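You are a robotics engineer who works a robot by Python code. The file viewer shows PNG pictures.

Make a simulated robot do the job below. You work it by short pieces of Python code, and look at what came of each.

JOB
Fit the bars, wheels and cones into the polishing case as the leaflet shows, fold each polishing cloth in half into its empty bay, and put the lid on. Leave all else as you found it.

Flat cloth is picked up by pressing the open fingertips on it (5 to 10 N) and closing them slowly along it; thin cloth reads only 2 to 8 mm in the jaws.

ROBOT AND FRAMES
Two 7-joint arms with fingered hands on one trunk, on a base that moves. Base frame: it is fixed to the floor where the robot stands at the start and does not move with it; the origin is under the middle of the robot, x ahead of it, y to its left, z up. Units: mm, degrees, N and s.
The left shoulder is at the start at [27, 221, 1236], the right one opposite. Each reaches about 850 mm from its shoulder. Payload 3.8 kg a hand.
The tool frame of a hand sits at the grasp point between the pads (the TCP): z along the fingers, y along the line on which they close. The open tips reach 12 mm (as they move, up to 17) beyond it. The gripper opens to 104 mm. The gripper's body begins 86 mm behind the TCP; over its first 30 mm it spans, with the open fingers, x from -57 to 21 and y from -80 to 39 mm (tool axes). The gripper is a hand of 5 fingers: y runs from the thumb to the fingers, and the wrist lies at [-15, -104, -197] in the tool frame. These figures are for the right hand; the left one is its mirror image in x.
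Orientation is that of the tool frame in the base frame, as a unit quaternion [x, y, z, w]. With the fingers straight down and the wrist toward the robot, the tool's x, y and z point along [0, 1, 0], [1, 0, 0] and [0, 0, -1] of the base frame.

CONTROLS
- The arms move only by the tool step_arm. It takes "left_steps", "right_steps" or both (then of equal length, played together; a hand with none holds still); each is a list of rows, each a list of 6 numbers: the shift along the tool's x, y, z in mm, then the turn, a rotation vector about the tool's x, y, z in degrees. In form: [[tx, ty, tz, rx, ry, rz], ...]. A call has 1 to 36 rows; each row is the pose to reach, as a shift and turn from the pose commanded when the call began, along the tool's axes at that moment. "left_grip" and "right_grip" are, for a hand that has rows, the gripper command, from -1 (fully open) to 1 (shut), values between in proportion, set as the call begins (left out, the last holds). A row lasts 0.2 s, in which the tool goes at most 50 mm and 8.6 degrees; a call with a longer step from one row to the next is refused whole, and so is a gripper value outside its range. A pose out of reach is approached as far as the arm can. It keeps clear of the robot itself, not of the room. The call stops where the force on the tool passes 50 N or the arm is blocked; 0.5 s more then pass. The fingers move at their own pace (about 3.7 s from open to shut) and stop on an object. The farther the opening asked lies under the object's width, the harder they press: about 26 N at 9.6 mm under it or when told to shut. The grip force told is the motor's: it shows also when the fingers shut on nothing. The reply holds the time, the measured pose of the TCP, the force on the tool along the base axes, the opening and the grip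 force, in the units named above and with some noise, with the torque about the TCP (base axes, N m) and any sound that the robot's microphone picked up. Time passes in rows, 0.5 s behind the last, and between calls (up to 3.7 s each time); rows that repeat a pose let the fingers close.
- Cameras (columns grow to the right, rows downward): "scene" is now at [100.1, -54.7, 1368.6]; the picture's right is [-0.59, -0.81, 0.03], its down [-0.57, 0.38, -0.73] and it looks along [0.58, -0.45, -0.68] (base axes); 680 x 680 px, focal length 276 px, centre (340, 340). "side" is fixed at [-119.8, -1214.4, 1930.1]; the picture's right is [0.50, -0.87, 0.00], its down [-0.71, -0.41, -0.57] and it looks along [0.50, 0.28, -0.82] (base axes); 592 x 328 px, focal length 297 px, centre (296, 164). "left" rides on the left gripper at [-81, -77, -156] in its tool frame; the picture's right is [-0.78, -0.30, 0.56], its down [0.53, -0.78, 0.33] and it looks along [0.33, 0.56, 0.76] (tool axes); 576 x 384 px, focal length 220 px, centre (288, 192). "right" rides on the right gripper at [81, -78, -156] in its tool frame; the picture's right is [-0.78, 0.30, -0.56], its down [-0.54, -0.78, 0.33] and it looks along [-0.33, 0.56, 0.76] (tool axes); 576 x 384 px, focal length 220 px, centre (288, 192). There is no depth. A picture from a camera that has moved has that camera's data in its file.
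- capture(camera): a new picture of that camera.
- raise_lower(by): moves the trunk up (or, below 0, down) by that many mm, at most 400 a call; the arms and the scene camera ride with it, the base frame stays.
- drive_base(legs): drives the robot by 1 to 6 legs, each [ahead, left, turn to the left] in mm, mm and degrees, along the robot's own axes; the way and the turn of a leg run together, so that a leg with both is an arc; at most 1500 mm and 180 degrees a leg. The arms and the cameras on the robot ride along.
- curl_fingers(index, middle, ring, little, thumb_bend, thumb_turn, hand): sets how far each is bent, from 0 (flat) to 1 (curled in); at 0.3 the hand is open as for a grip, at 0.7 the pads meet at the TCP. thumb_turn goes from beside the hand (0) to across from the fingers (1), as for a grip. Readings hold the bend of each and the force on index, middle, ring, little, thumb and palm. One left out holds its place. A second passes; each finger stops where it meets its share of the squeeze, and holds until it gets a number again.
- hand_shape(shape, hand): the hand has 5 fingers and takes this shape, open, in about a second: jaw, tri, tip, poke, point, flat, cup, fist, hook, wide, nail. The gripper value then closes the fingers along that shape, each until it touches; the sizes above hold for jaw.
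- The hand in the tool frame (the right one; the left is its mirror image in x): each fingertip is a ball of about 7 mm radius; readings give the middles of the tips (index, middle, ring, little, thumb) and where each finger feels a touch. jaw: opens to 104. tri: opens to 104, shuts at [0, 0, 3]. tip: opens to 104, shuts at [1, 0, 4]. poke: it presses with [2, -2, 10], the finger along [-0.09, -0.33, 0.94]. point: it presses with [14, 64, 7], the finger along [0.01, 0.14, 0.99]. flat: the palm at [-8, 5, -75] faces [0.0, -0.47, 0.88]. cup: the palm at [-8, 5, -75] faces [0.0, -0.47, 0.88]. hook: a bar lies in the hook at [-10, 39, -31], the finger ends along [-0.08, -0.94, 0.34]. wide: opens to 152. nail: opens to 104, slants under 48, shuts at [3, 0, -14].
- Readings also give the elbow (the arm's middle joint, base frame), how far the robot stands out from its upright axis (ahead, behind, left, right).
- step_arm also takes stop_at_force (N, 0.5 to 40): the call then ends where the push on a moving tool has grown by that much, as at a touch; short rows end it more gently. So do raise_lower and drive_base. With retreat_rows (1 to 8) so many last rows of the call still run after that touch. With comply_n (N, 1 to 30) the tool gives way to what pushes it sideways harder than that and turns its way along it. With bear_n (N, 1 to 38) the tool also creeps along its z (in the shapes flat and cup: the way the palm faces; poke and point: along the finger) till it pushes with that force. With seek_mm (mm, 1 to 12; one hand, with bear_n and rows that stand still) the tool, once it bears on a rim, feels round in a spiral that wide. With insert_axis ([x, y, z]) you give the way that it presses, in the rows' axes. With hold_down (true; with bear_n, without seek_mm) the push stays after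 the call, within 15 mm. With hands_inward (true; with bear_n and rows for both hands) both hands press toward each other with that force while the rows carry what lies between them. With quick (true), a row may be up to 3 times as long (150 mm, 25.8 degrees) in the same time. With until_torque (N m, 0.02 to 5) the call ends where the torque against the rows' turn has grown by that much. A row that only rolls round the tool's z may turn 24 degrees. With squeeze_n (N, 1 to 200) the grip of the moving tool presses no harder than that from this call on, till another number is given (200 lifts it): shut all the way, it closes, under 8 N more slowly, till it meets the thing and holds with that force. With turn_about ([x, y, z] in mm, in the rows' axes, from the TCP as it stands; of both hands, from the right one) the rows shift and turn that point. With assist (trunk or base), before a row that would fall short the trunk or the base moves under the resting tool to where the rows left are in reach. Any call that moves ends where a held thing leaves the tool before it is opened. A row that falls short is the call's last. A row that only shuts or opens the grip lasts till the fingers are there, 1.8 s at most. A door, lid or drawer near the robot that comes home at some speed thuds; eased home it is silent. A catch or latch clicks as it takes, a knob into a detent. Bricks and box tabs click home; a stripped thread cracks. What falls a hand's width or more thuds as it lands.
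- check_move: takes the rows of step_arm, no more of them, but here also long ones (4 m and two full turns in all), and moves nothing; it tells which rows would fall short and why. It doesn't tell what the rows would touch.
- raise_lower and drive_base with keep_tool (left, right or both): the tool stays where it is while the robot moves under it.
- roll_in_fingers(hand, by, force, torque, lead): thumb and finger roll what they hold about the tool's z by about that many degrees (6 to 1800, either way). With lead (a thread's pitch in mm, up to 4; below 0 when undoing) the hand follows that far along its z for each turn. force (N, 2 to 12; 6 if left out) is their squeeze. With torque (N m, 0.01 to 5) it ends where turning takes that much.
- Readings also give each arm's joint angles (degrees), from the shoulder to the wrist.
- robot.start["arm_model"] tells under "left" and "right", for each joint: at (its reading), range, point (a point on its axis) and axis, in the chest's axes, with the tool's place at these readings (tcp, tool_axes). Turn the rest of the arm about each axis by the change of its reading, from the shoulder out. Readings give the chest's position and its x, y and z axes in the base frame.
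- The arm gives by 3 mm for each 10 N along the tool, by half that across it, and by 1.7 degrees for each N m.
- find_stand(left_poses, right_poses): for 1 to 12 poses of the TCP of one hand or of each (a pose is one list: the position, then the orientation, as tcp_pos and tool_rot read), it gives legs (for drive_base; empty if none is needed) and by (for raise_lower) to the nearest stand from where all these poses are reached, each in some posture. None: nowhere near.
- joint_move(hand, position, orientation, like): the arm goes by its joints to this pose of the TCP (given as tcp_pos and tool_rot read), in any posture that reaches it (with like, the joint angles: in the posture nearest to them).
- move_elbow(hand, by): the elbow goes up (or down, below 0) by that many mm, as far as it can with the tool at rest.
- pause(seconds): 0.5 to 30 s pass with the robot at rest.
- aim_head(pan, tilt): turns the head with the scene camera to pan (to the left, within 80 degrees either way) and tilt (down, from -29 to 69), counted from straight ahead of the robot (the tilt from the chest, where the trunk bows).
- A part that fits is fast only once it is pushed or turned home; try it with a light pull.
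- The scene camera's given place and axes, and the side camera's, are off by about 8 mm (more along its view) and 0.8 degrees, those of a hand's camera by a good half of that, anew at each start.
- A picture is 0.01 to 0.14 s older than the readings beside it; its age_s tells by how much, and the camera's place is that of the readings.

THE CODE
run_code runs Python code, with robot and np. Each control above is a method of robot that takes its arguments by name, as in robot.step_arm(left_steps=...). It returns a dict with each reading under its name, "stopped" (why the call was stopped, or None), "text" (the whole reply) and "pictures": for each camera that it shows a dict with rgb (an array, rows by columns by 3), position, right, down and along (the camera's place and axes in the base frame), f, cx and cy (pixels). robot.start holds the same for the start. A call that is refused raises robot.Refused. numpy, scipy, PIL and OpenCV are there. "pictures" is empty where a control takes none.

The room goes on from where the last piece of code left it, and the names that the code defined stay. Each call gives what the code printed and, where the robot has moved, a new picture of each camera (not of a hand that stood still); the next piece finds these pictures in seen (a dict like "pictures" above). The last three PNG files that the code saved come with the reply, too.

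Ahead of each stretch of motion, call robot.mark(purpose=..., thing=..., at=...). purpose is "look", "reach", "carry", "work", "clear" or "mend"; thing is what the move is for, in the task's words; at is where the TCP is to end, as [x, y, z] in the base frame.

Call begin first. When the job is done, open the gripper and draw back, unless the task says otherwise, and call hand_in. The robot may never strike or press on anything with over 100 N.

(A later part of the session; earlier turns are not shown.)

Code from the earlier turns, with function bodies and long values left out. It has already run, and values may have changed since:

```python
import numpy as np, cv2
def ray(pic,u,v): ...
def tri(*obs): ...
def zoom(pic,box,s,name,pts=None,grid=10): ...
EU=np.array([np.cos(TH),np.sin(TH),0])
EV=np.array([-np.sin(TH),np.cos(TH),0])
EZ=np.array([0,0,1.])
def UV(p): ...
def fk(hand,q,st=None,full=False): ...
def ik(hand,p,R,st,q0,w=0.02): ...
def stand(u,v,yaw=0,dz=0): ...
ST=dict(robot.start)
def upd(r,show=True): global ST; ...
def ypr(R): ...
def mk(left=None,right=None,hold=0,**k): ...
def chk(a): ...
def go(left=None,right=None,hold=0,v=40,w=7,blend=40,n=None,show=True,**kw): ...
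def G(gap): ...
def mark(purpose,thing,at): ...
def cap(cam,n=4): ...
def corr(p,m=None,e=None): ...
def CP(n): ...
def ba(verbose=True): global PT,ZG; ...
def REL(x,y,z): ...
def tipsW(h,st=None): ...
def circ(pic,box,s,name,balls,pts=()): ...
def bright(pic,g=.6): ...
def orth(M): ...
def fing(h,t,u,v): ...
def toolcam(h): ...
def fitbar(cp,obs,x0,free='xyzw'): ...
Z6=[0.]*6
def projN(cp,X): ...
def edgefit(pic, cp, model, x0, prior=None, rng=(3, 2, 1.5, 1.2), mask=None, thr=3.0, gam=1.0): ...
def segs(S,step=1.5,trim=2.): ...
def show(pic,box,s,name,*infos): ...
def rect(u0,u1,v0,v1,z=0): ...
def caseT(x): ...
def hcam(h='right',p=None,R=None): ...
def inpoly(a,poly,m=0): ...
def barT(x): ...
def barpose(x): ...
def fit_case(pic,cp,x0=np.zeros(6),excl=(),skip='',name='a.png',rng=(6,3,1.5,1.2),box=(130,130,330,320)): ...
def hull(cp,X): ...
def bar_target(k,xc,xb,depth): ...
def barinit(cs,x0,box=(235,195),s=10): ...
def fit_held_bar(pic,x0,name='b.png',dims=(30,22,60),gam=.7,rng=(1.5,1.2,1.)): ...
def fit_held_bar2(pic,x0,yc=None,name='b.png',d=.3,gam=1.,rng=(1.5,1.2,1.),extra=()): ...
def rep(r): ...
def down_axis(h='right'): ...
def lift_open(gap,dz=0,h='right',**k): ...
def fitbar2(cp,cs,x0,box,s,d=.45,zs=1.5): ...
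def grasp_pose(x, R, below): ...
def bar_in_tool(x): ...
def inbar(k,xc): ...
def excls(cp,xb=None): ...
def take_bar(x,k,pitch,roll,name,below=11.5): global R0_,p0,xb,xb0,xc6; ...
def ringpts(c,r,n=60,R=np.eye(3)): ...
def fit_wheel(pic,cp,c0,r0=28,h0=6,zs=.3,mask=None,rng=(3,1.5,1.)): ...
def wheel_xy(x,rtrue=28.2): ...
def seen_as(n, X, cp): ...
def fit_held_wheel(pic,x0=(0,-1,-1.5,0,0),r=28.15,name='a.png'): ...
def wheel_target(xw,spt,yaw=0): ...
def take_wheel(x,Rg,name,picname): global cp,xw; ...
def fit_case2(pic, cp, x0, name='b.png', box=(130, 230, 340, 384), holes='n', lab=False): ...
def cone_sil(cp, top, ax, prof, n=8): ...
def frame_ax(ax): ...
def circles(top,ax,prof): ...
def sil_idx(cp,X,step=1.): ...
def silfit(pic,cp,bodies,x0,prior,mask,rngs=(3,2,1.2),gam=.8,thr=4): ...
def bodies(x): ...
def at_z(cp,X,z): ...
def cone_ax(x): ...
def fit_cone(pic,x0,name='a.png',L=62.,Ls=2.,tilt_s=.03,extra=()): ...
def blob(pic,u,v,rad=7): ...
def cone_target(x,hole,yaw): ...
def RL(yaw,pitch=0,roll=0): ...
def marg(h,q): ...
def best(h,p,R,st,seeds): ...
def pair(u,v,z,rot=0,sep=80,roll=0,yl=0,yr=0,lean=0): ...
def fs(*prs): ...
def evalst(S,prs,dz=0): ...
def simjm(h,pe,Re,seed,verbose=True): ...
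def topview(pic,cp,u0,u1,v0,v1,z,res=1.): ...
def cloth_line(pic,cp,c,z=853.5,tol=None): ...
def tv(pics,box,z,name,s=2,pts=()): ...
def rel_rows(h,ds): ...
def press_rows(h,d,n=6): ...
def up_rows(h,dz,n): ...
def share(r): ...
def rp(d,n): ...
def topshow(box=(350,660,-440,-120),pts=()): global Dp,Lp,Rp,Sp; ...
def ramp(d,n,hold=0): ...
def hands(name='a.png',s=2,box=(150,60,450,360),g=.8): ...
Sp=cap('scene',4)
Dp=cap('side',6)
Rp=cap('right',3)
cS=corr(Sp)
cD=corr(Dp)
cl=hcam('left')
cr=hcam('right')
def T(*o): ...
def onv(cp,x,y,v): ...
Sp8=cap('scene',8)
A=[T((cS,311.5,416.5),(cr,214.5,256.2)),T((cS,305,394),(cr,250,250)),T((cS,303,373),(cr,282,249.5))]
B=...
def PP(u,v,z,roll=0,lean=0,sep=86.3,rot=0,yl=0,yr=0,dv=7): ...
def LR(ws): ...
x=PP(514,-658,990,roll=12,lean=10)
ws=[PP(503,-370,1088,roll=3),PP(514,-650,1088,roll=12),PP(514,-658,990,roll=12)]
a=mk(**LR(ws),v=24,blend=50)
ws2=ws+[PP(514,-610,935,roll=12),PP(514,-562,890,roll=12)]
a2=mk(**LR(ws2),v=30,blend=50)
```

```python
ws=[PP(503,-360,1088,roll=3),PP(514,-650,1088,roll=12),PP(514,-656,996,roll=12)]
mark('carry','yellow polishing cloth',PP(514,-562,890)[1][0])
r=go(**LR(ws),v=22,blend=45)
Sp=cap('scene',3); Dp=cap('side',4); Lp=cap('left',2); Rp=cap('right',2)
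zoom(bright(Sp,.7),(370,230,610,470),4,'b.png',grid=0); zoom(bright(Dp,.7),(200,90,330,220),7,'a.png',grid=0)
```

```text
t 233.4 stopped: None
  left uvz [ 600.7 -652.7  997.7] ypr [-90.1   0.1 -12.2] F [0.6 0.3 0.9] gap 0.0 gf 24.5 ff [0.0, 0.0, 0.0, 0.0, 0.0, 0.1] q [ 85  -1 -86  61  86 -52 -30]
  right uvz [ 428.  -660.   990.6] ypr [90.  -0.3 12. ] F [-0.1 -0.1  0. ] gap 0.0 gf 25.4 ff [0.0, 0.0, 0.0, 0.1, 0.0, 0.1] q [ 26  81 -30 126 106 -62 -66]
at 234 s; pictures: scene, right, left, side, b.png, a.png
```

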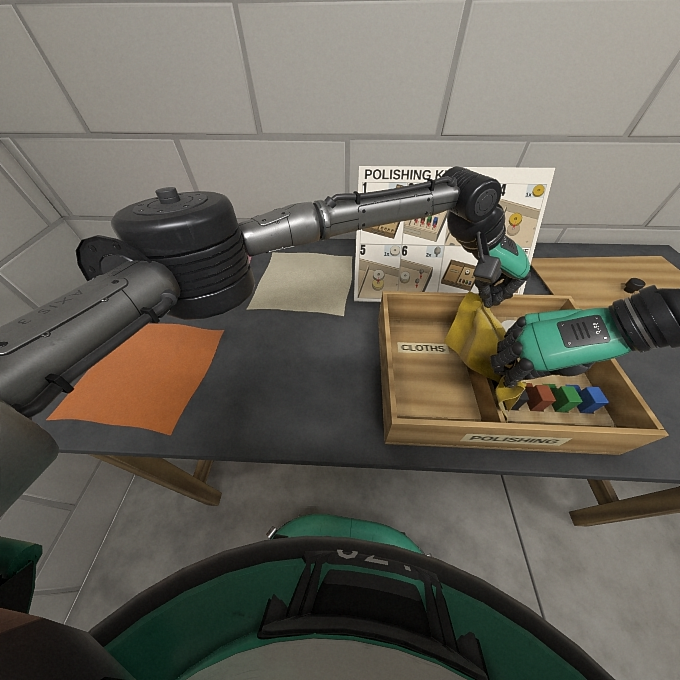

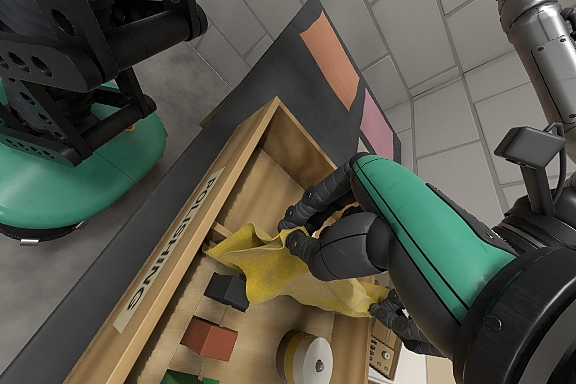

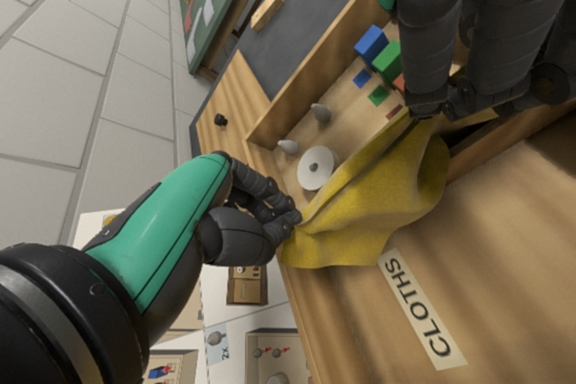

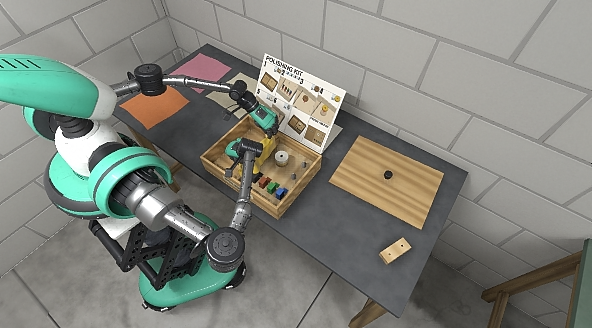

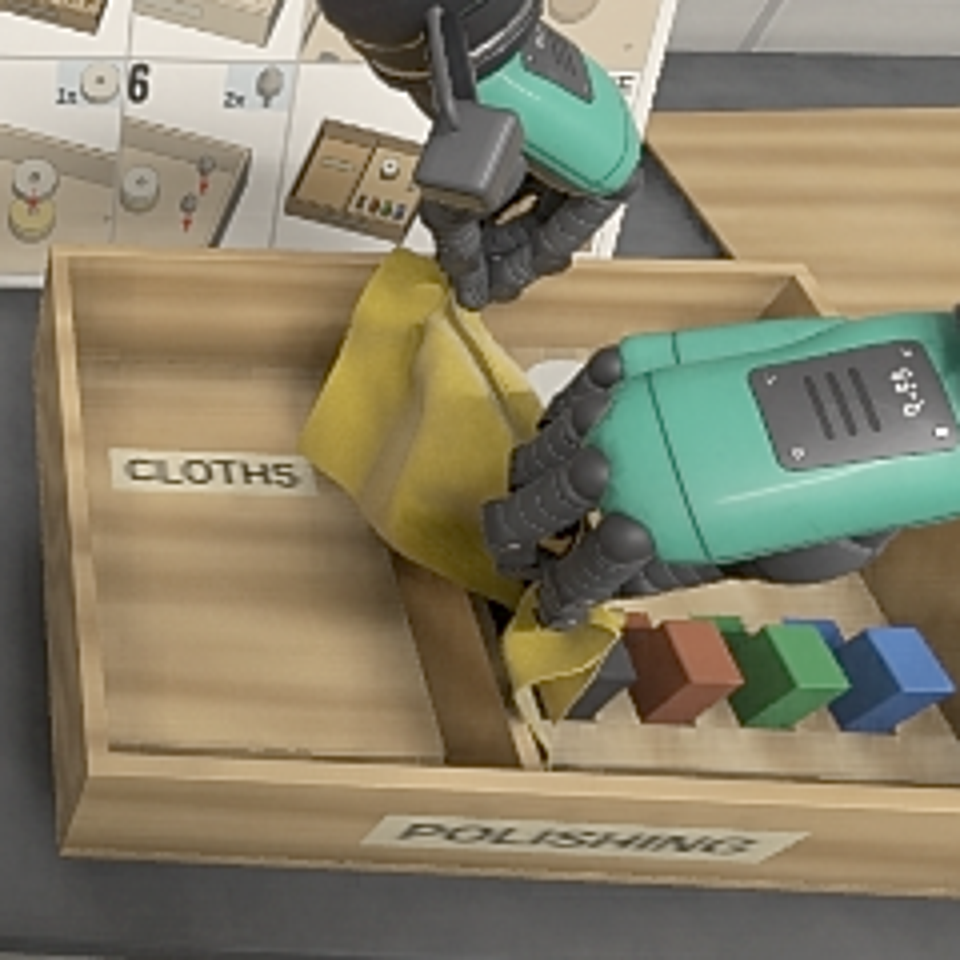

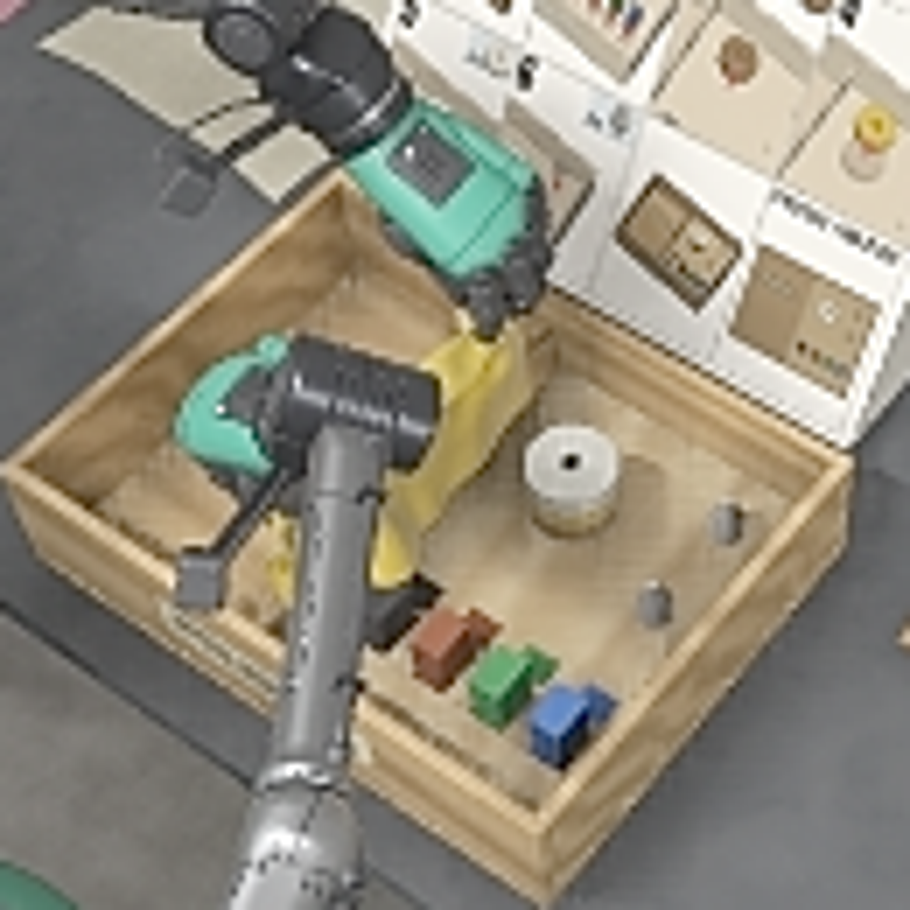

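```python
def cams():
    global Sp,Dp,Lp,Rp,cS,cD,cl,cr
    Sp=cap('scene',3); Dp=cap('side',4); Lp=cap('left',2); Rp=cap('right',2)
    cS=corr(Sp); cD=corr(Dp); cl=hcam('left'); cr=hcam('right'); cl['position']=cl['position']-1.*EZ; cr['position']=cr['position']+6*EZ
cams()
T((cS,445.3,340.8),(cl,378,265))
T((cS,465,363),(cl,392,232))
T((cS,505.5,422),(cr,208,243))
T((cS,508.5,410),(cr,205,252))
zoom(bright(Lp,.7),(260,80,520,290),4,'a.png',grid=10); zoom(bright(Rp,.7),(180,190,420,340),5,'b.png',grid=10)
```

```text
[ 585.1 -615.7  883.3] [2.8, 2.8]
[ 560.2 -656.3  843.4] [11.5, 11.5]
[ 397.7 -675.4  904.8] [2.0, 2.0]
[ 407.7 -683.8  908.4] [7.1, 7.1]
at 234 s; pictures: a.png, b.png
```

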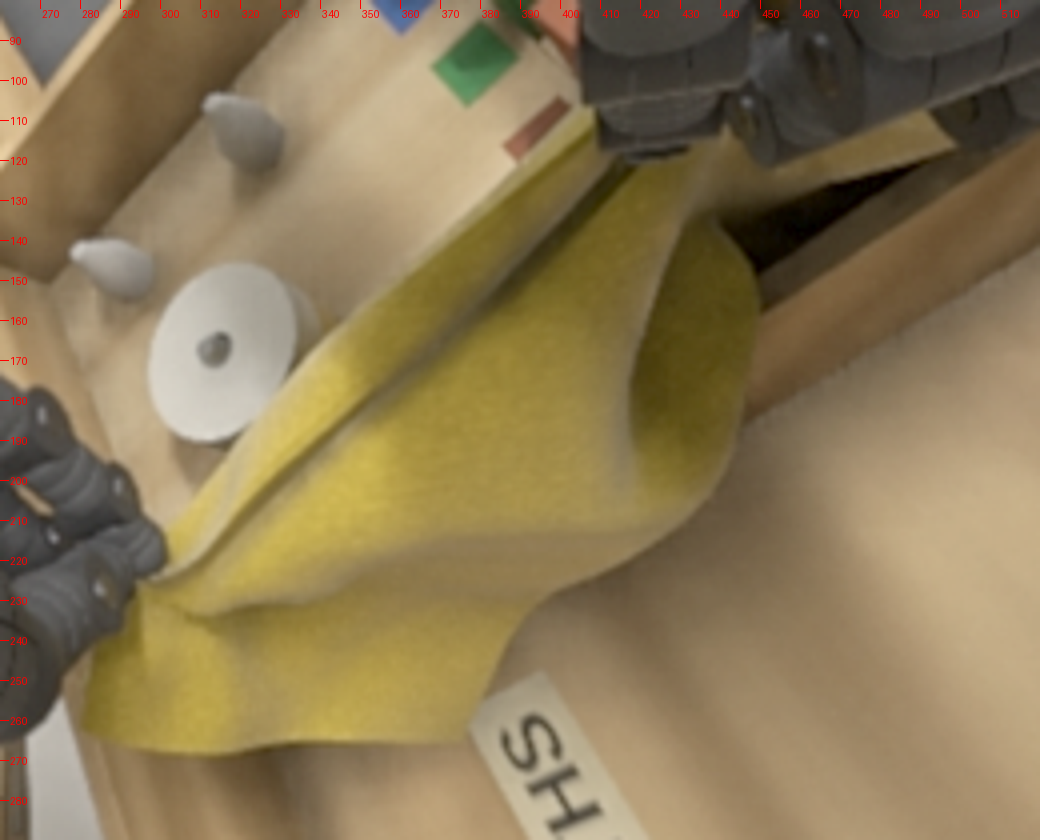

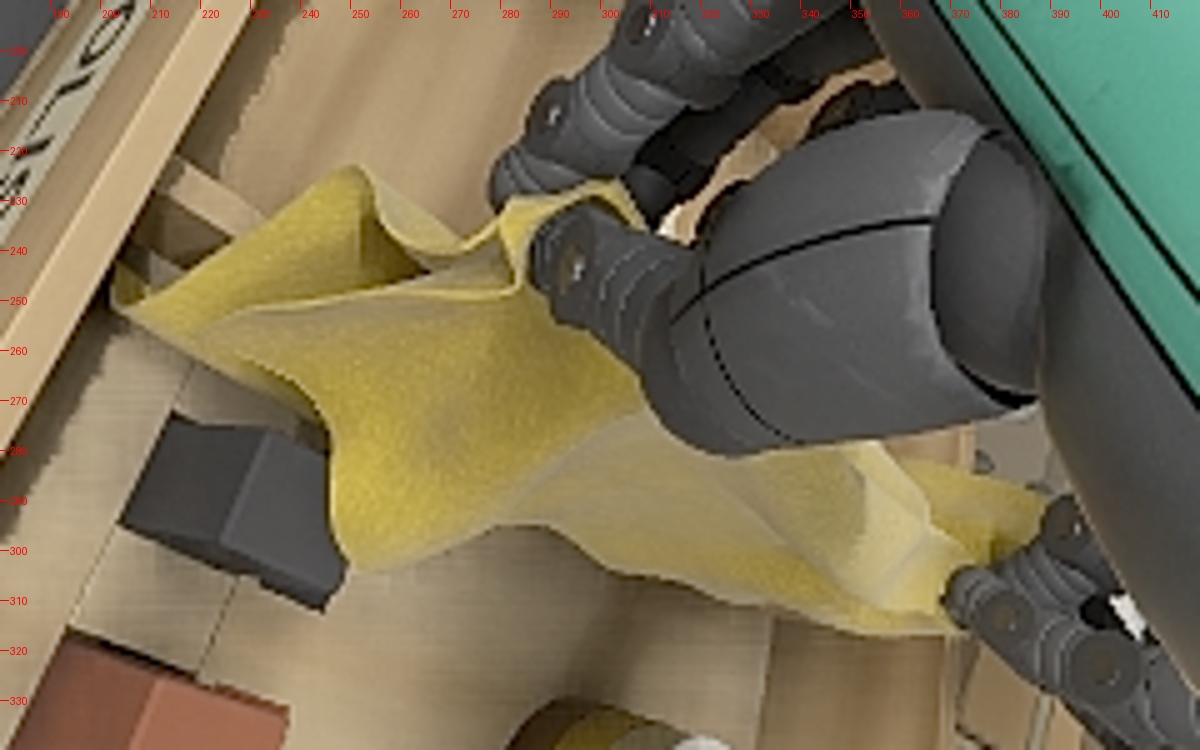

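```python
ws=[PP(514,-641,1046,roll=12,rot=-11),PP(514,-650,992,roll=12,rot=-10,yl=10,yr=10)]
ws[0]=PP(514,-641,1046,roll=12,rot=-11,yl=11,yr=11)
for w in ws: print(UV(w[0][0]),UV(w[1][0]),ypr(w[0][1]),ypr(w[1][1]))
mark('mend','yellow polishing cloth',ws[-1][1][0])
r=go(**LR(ws),v=14,blend=15)
cams()
zoom(bright(Sp,.7),(370,230,610,470),4,'c.png',grid=0)
zoom(bright(Lp,.7),(260,80,540,290),4,'a.png',grid=10); zoom(bright(Rp,.7),(180,190,420,340),5,'b.png',grid=10)
```

```text
[ 598.7 -654.  1047. ] [ 429.3 -628.  1040. ] [-90.2   2.3 -11.8] [89.8 -2.3 11.8]
[ 599.  -661.5  993. ] [ 429.  -638.5  986. ] [-90.2   2.1 -11.8] [89.8 -2.1 11.8]
t 236.0 stopped: None
  left uvz [ 598.9 -661.8  992.6] ypr [-90.    2.  -11.8] F [0.6 0.3 0.9] gap 0.0 gf 24.7 ff [0.0, 0.0, 0.1, 0.1, 0.0, 0.0] q [ 83  -2 -84  60  85 -50 -30]
  right uvz [ 428.5 -638.6  986.1] ypr [90.1 -1.8 12.1] F [-0.4 -0.7  0.3] gap 0.0 gf 24.8 ff [0.0, 0.0, 0.1, 0.0, 0.1, 0.0] q [ 29  75 -32 127  99 -64 -60]
at 237 s; pictures: scene, right, left, side, c.png, a.png, b.png
```

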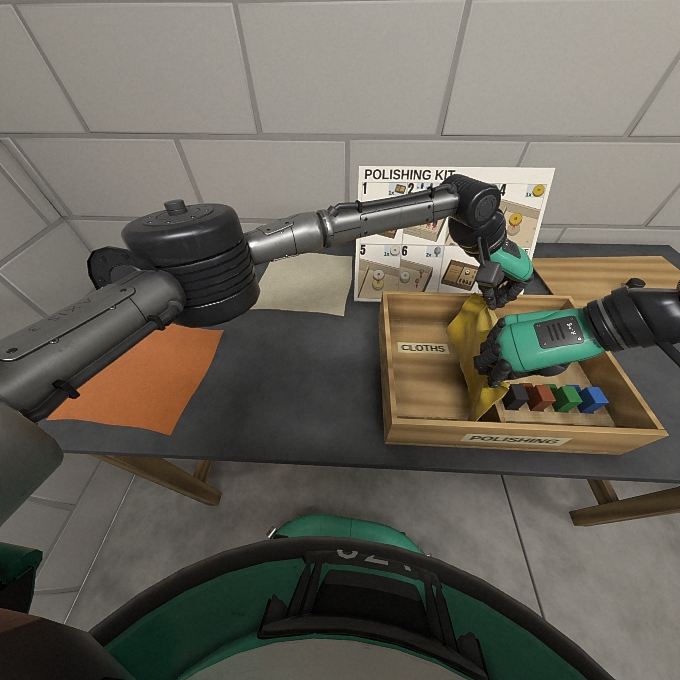

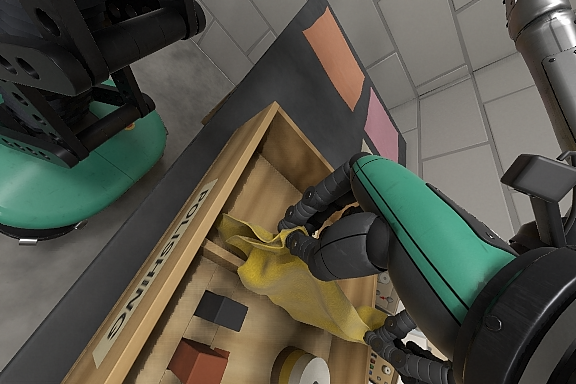

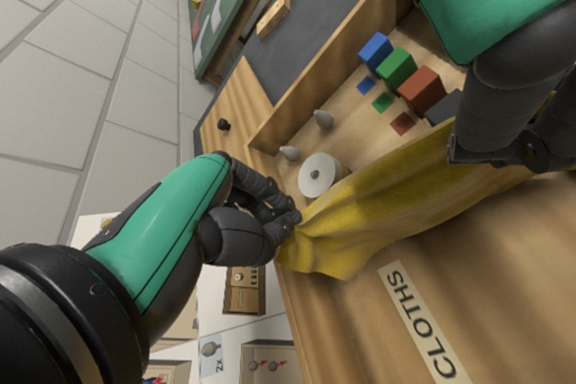

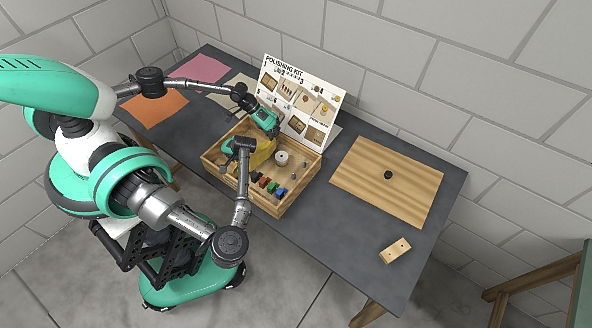

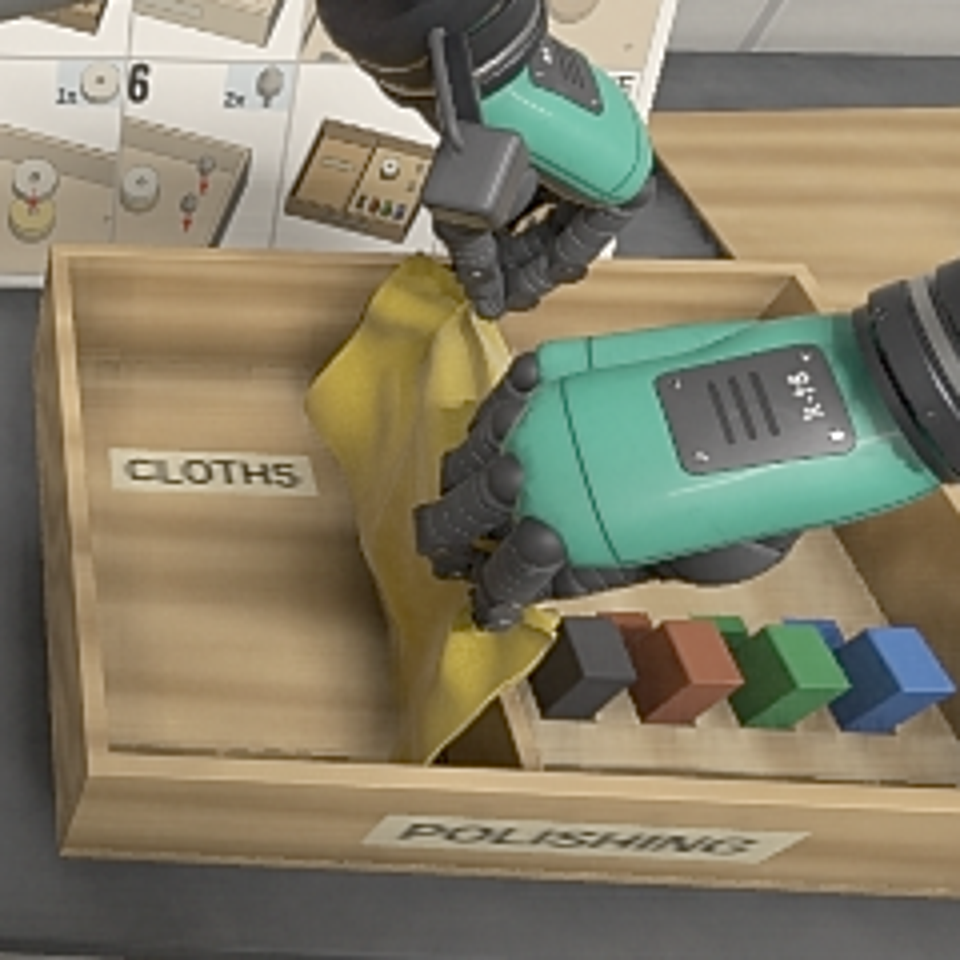

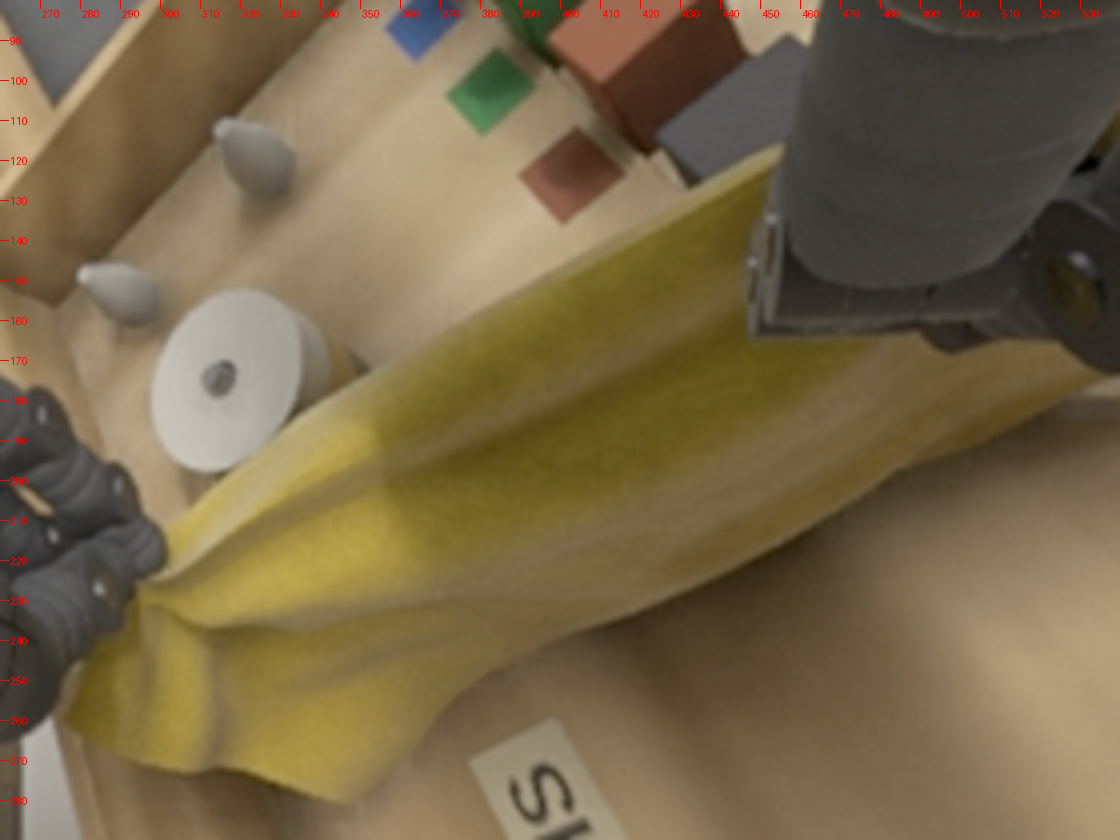

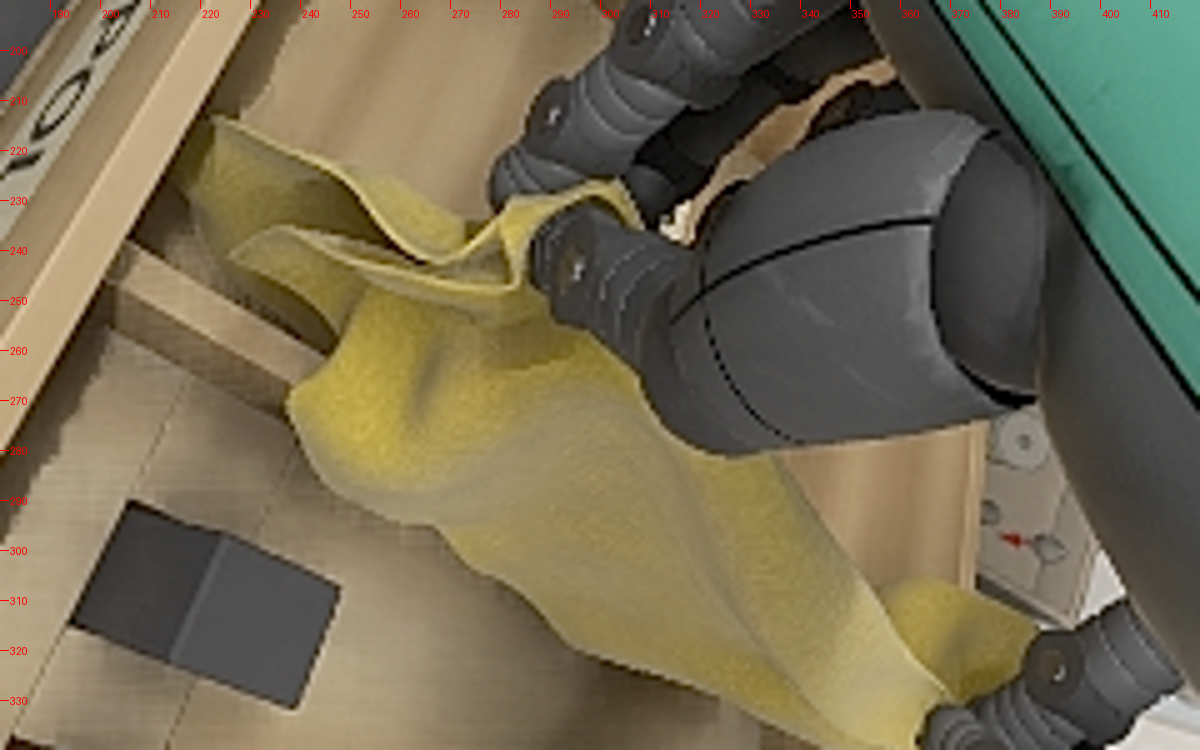

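```python
ws=[PP(515,-628,970,roll=12,rot=-7,yl=7,yr=7),PP(515,-592,936,roll=12,rot=-3,yl=3,yr=3),PP(515,-562,908,roll=12)]
mark('work','yellow polishing cloth',ws[-1][1][0])
r=go(**LR(ws),v=13,blend=20,stop_at_force=None) if False else go(**LR(ws),v=13,blend=20)
def bayview():
    cams()
    zoom(bright(Sp,.7),(370,250,570,460),4.5,'c.png',grid=0)
    zoom(bright(Lp,.7),(200,40,576,330),3,'a.png',grid=0); zoom(bright(Rp,.7),(130,130,450,384),3.5,'b.png',grid=0)
bayview()
```

```text
t 239.9 stopped: None
  left uvz [ 601.6 -558.5  909.4] ypr [-90.2   0.3 -12. ] F [0.1 0.  0.8] gap 0.0 gf 24.7 ff [0.0, 0.0, 0.0, 0.0, 0.0, 0.1] q [ 76  16 -89  75  84 -44 -33]
  right uvz [ 428.5 -565.4  902.5] ypr [89.9  0.  11.8] F [ 0.  -0.1  0.3] gap 0.0 gf 25.1 ff [0.1, 0.0, 0.0, 0.0, 0.1, 0.0] q [ 26  60 -43 125  79 -60 -53]
at 240 s; pictures: scene, right, left, side, c.png, a.png, b.png
```

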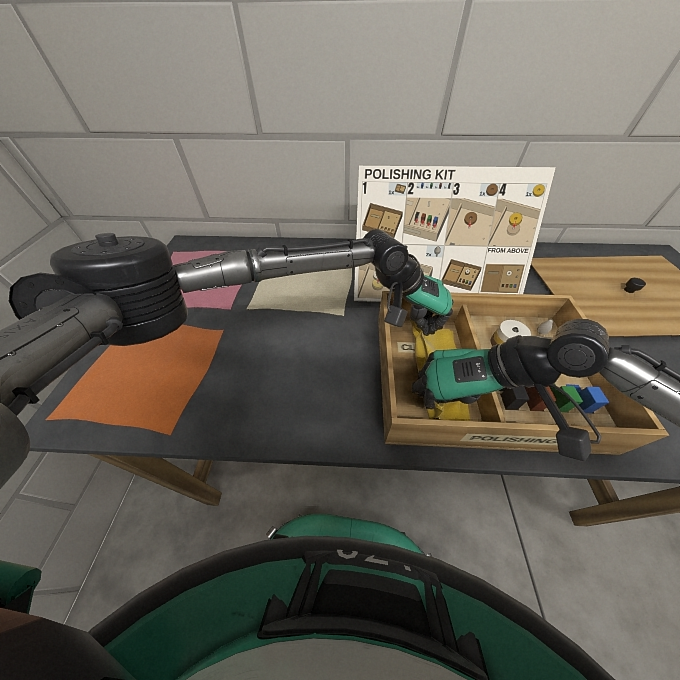

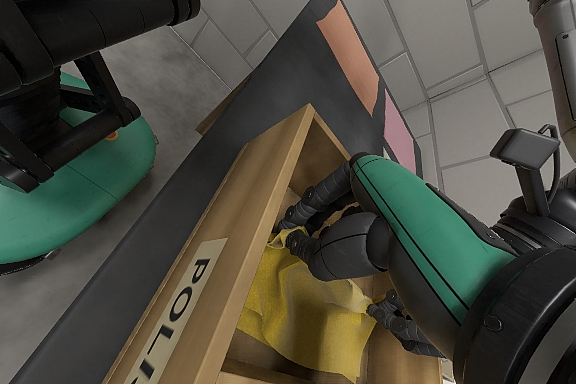

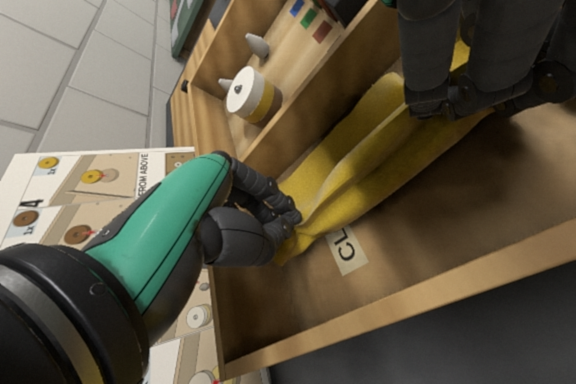

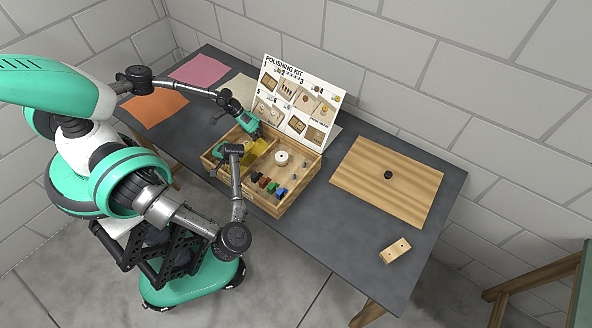

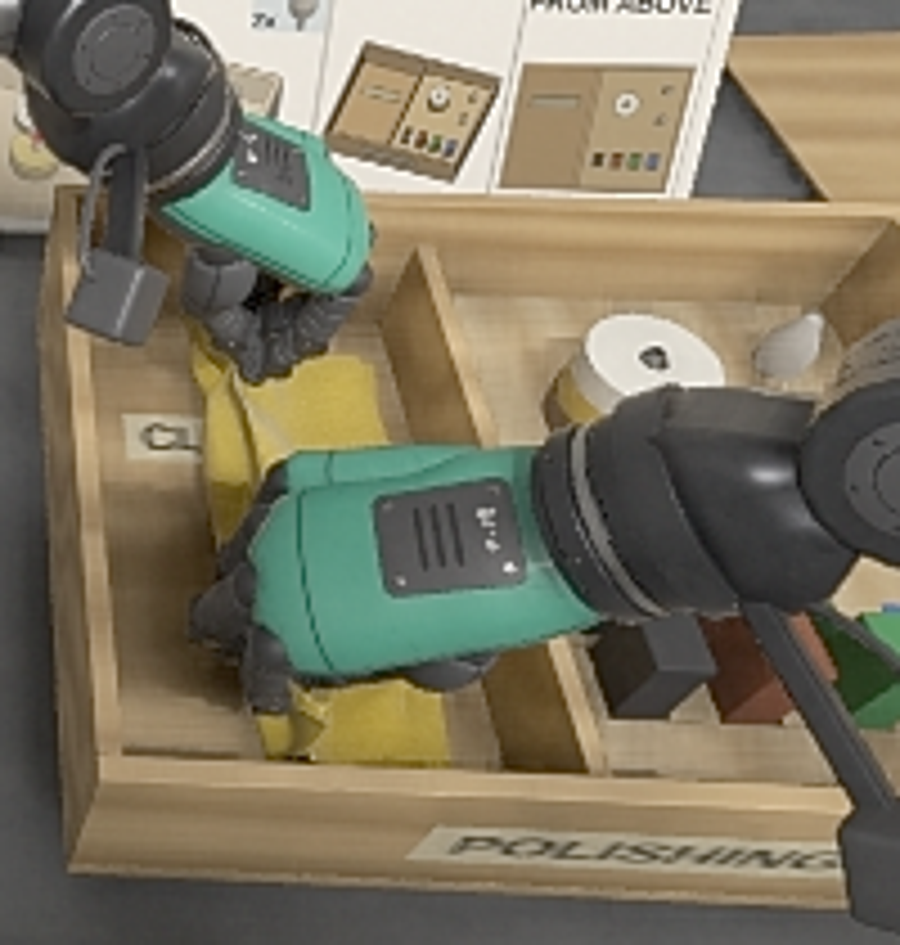

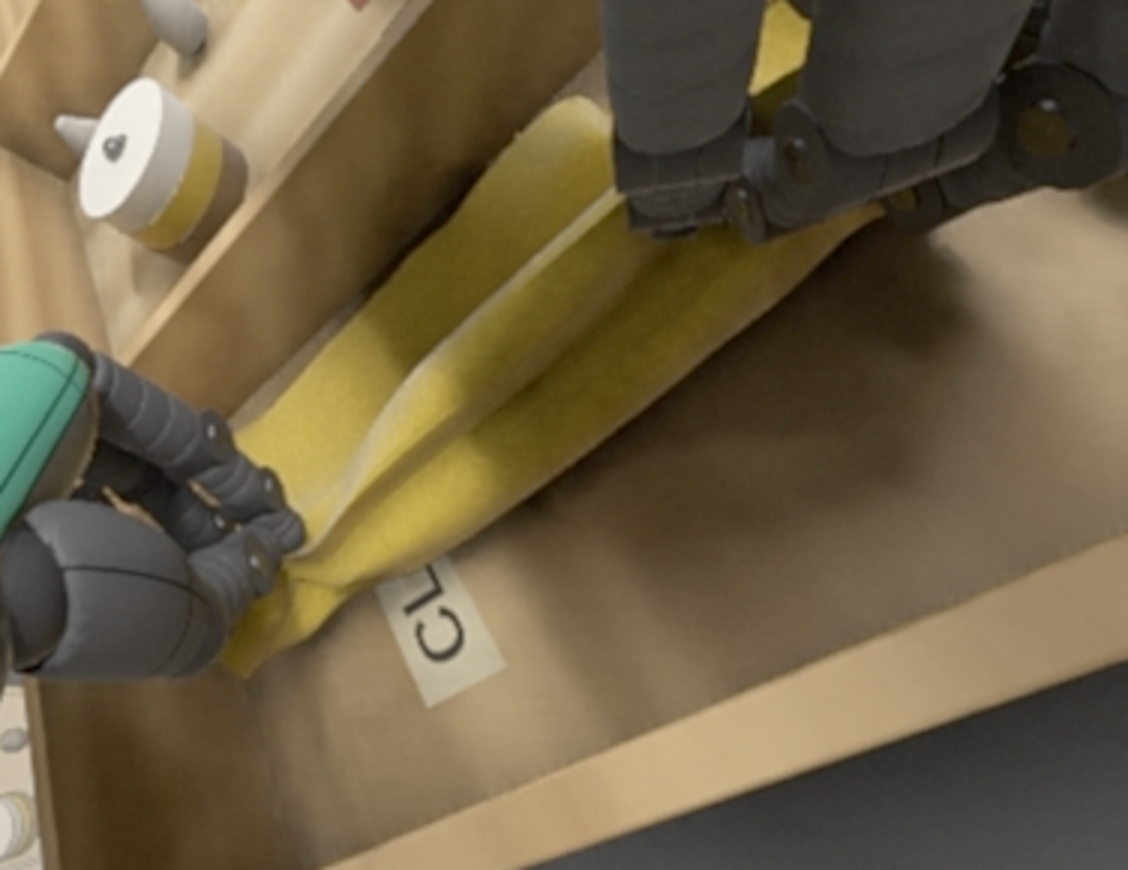

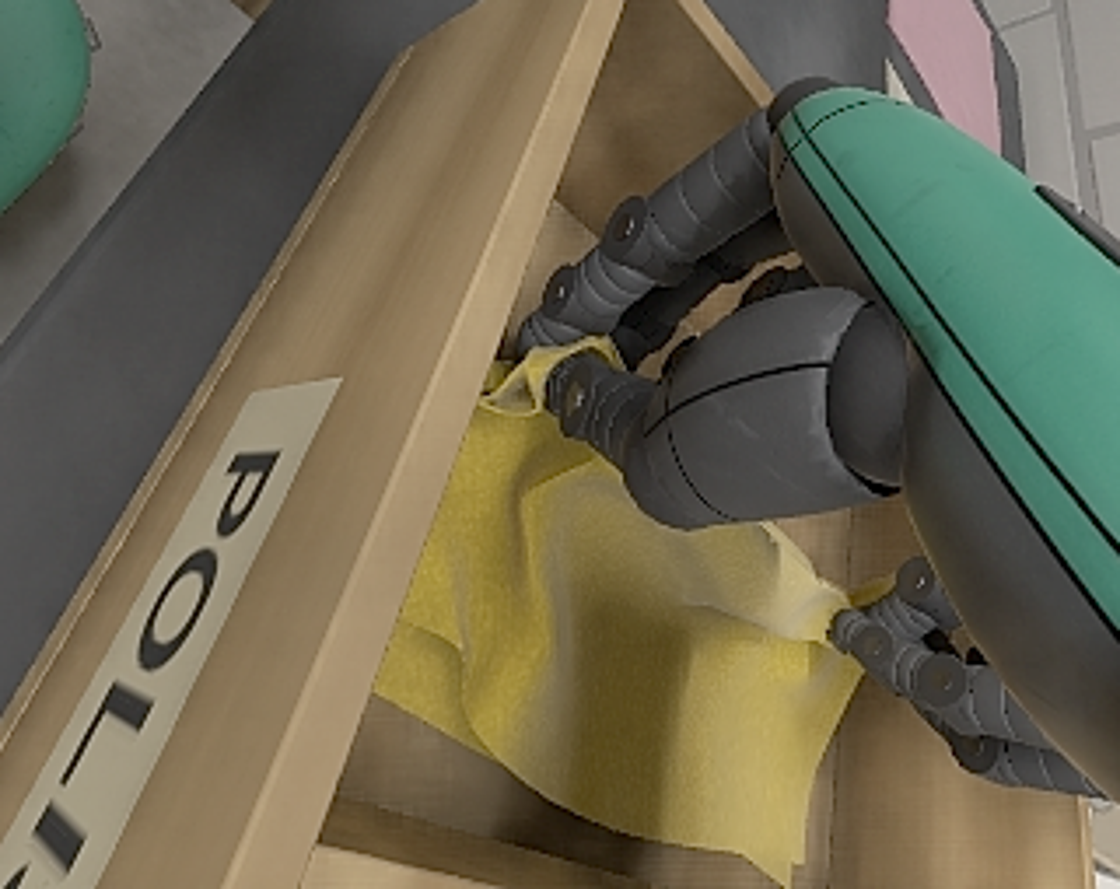

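```python
def ev(S,items,dz=0):
    st=stand(*S,dz=dz); print('stand',S,dz)
    for nm,h,(p,R) in items:
        seed=[55,40,-65,84,96,-62,-58] if h=='left' else [48,25,-70,103,63,-61,-24]
        q,e,a_=ik(h,p,R,st,seed); print('  ',nm,h,np.round(q).astype(int),round(e,1),round(a_,1),'elbow',UV(fk(h,q,st,True)[2][3]).round())
A_=pair(810,-281,863,rot=-4,sep=88); B_=pair(560,-300,863,rot=0,sep=88); C_=PP(514,-650,1000,roll=12); D_=PP(514,-560,900,roll=12)
items=[('touch','right',A_[1]),('pinch','left',B_[0]),('pinch','right',B_[1]),('hi','left',C_[0]),('hi','right',C_[1]),('lo','left',D_[0]),('lo','right',D_[1])]
for S in [(150,-400,0),(150,-400,5),(160,-380,0),(165,-415,0)]: ev(S,items)
print(ST['stands out'],ST['trunk travel left (down, up)'])
```

```text
stand (150, -400, 0) 0
   touch right [ 72 -18 -54  12  81 -60 -72] 2.2 0.9 elbow [ 435. -509. 1152.]
   pinch left [ 58  37 -66  79  95 -65 -62] 0.0 0.0 elbow [ 386.  -23. 1101.]
   pinch right [ 46  24 -72 107  59 -62 -19] 0.0 0.0 elbow [ 373. -713. 1038.]
   hi left [ 75  -6 -75  71  68 -61 -21] 0.0 0.0 elbow [ 452. -239. 1153.]
   hi right [ 70 109 -80 141 118 -51 -76] 0.0 0.0 elbow [ 118. -907. 1266.]
   lo left [ 61  10 -74  84  62 -56 -27] 0.0 0.0 elbow [ 428. -157. 1085.]
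   lo right [ 43  87 -72 140  81 -36 -49] 0.0 0.0 elbow [ 212. -911. 1207.]
stand (150, -400, 5) 0
   touch right [ 66  -3 -57  34  79 -62 -59] 0.0 0.0 elbow [ 456. -555. 1114.]
   pinch left [ 60  29 -68  72  95 -67 -65] 0.0 0.0 elbow [ 377.  -38. 1099.]
   pinch right [ 44  29 -70 111  57 -61 -15] 0.0 0.0 elbow [ 390. -718. 1040.]
   hi left [ 76 -13 -76  65  71 -60 -26] 0.0 0.0 elbow [ 432. -247. 1160.]
   hi right [ 71 117 -83 141 123 -51 -81] 4.5 2.0 elbow [ 125. -899. 1280.]
   lo left [ 62   4 -76  79  65 -56 -31] 0.0 0.0 elbow [ 413. -165. 1091.]
   lo right [ 38  94 -71 141  85 -30 -51] 3.6 1.4 elbow [ 234. -909. 1234.]
stand (160, -380, 0) 0
   touch right [ 66  -7 -58  33  79 -63 -62] 0.0 0.0 elbow [ 448. -542. 1116.]
   pinch left [ 57  37 -67  82  93 -64 -59] 0.0 0.0 elbow [ 396.   -6. 1098.]
   pinch right [ 45  28 -72 111  59 -62 -18] 0.0 0.0 elbow [ 374. -713. 1039.]
   hi left [ 75 -10 -75  69  67 -61 -20] 0.0 0.0 elbow [ 458. -237. 1156.]
   hi right [ 74 113 -84 140 120 -53 -81] 0.0 0.0 elbow [ 106. -881. 1268.]
   lo left [ 61   7 -75  83  60 -57 -25] 0.0 0.0 elbow [ 438. -153. 1084.]
   lo right [ 44  92 -75 140  87 -33 -56] 0.0 0.0 elbow [ 205. -894. 1227.]
stand (165, -415, 0) 0
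   touch right [ 69 -15 -56  20  79 -61 -65] 0.1 0.0 elbow [ 449. -534. 1136.]
   pinch left [ 56  41 -65  83  95 -64 -62] 0.0 0.0 elbow [ 387.  -20. 1102.]
   pinch right [ 46  22 -73 108  56 -63 -16] 0.0 0.0 elbow [ 387. -717. 1032.]
   hi left [ 73  -3 -74  78  66 -63 -18] 0.0 0.0 elbow [ 467. -235. 1143.]
   hi right [ 61 109 -72 141 122 -49 -78] 6.8 2.9 elbow [ 141. -922. 1279.]
   lo left [ 59  13 -73  90  60 -58 -25] 0.0 0.0 elbow [ 436. -154. 1078.]
   lo right [ 35  85 -66 141  78 -37 -46] 3.5 1.3 elbow [ 230. -925. 1197.]
[570.0, 350.0, 340.0, 540.0] [-313.0, 144.0]
at 240 s; pictures: none, as the robot has not moved
```

```python
w=PP(515,-551,889,roll=12)
mark('work','yellow polishing cloth',w[1][0])
r=go(**LR([w]),v=10)
w0=PP(515,-551,889,roll=12); w1=PP(515,-549,925,roll=12); w2=PP(515,-535,1005,roll=8)
mark('clear','yellow polishing cloth',w2[1][0])
a=mk(**LR([w1,w2]),v=20,blend=20)
for h in('left','right'): a[h+'_steps']=[Z6]*3+a[h+'_steps']
r=upd(robot.step_arm(**a,left_grip=G(28),right_grip=G(28)))
bayview()
```

```text
t 241.3 stopped: None
  left uvz [ 601.1 -547.4  889.4] ypr [-90.1  -0.2 -11.9] F [0.4 0.1 0.8] gap 0.0 gf 25.8 ff [0.0, 0.0, 0.1, 0.0, 0.0, 0.0] q [ 74  17 -90  75  84 -43 -35]
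  right uvz [ 429.1 -554.6  882.3] ypr [89.8  0.  12. ] F [-0.4 -0.   0.6] gap 0.0 gf 25.6 ff [0.0, 0.0, 0.0, 0.0, 0.1, 0.1] q [ 27  58 -47 123  76 -58 -53]
t 244.6 stopped: None
  left uvz [ 601.3 -531.2 1006. ] ypr [-89.7   0.1  -8.3] F [0.3 0.3 0.7] gap 28.1 gf 0.0 ff [0.1, 0.0, 0.1, 0.0, 0.2, 0.0] q [ 84  21 -83  81  92 -55 -32]
  right uvz [ 428.3 -538.6  999.2] ypr [90.3 -0.   8. ] F [-0.7 -0.3 -0.2] gap 29.2 gf 0.1 ff [0.0, 0.1, 0.0, 0.0, 0.0, 0.0] q [ 40  55 -41 128  86 -74 -40]
at 245 s; pictures: scene, right, left, side, c.png, a.png, b.png
```

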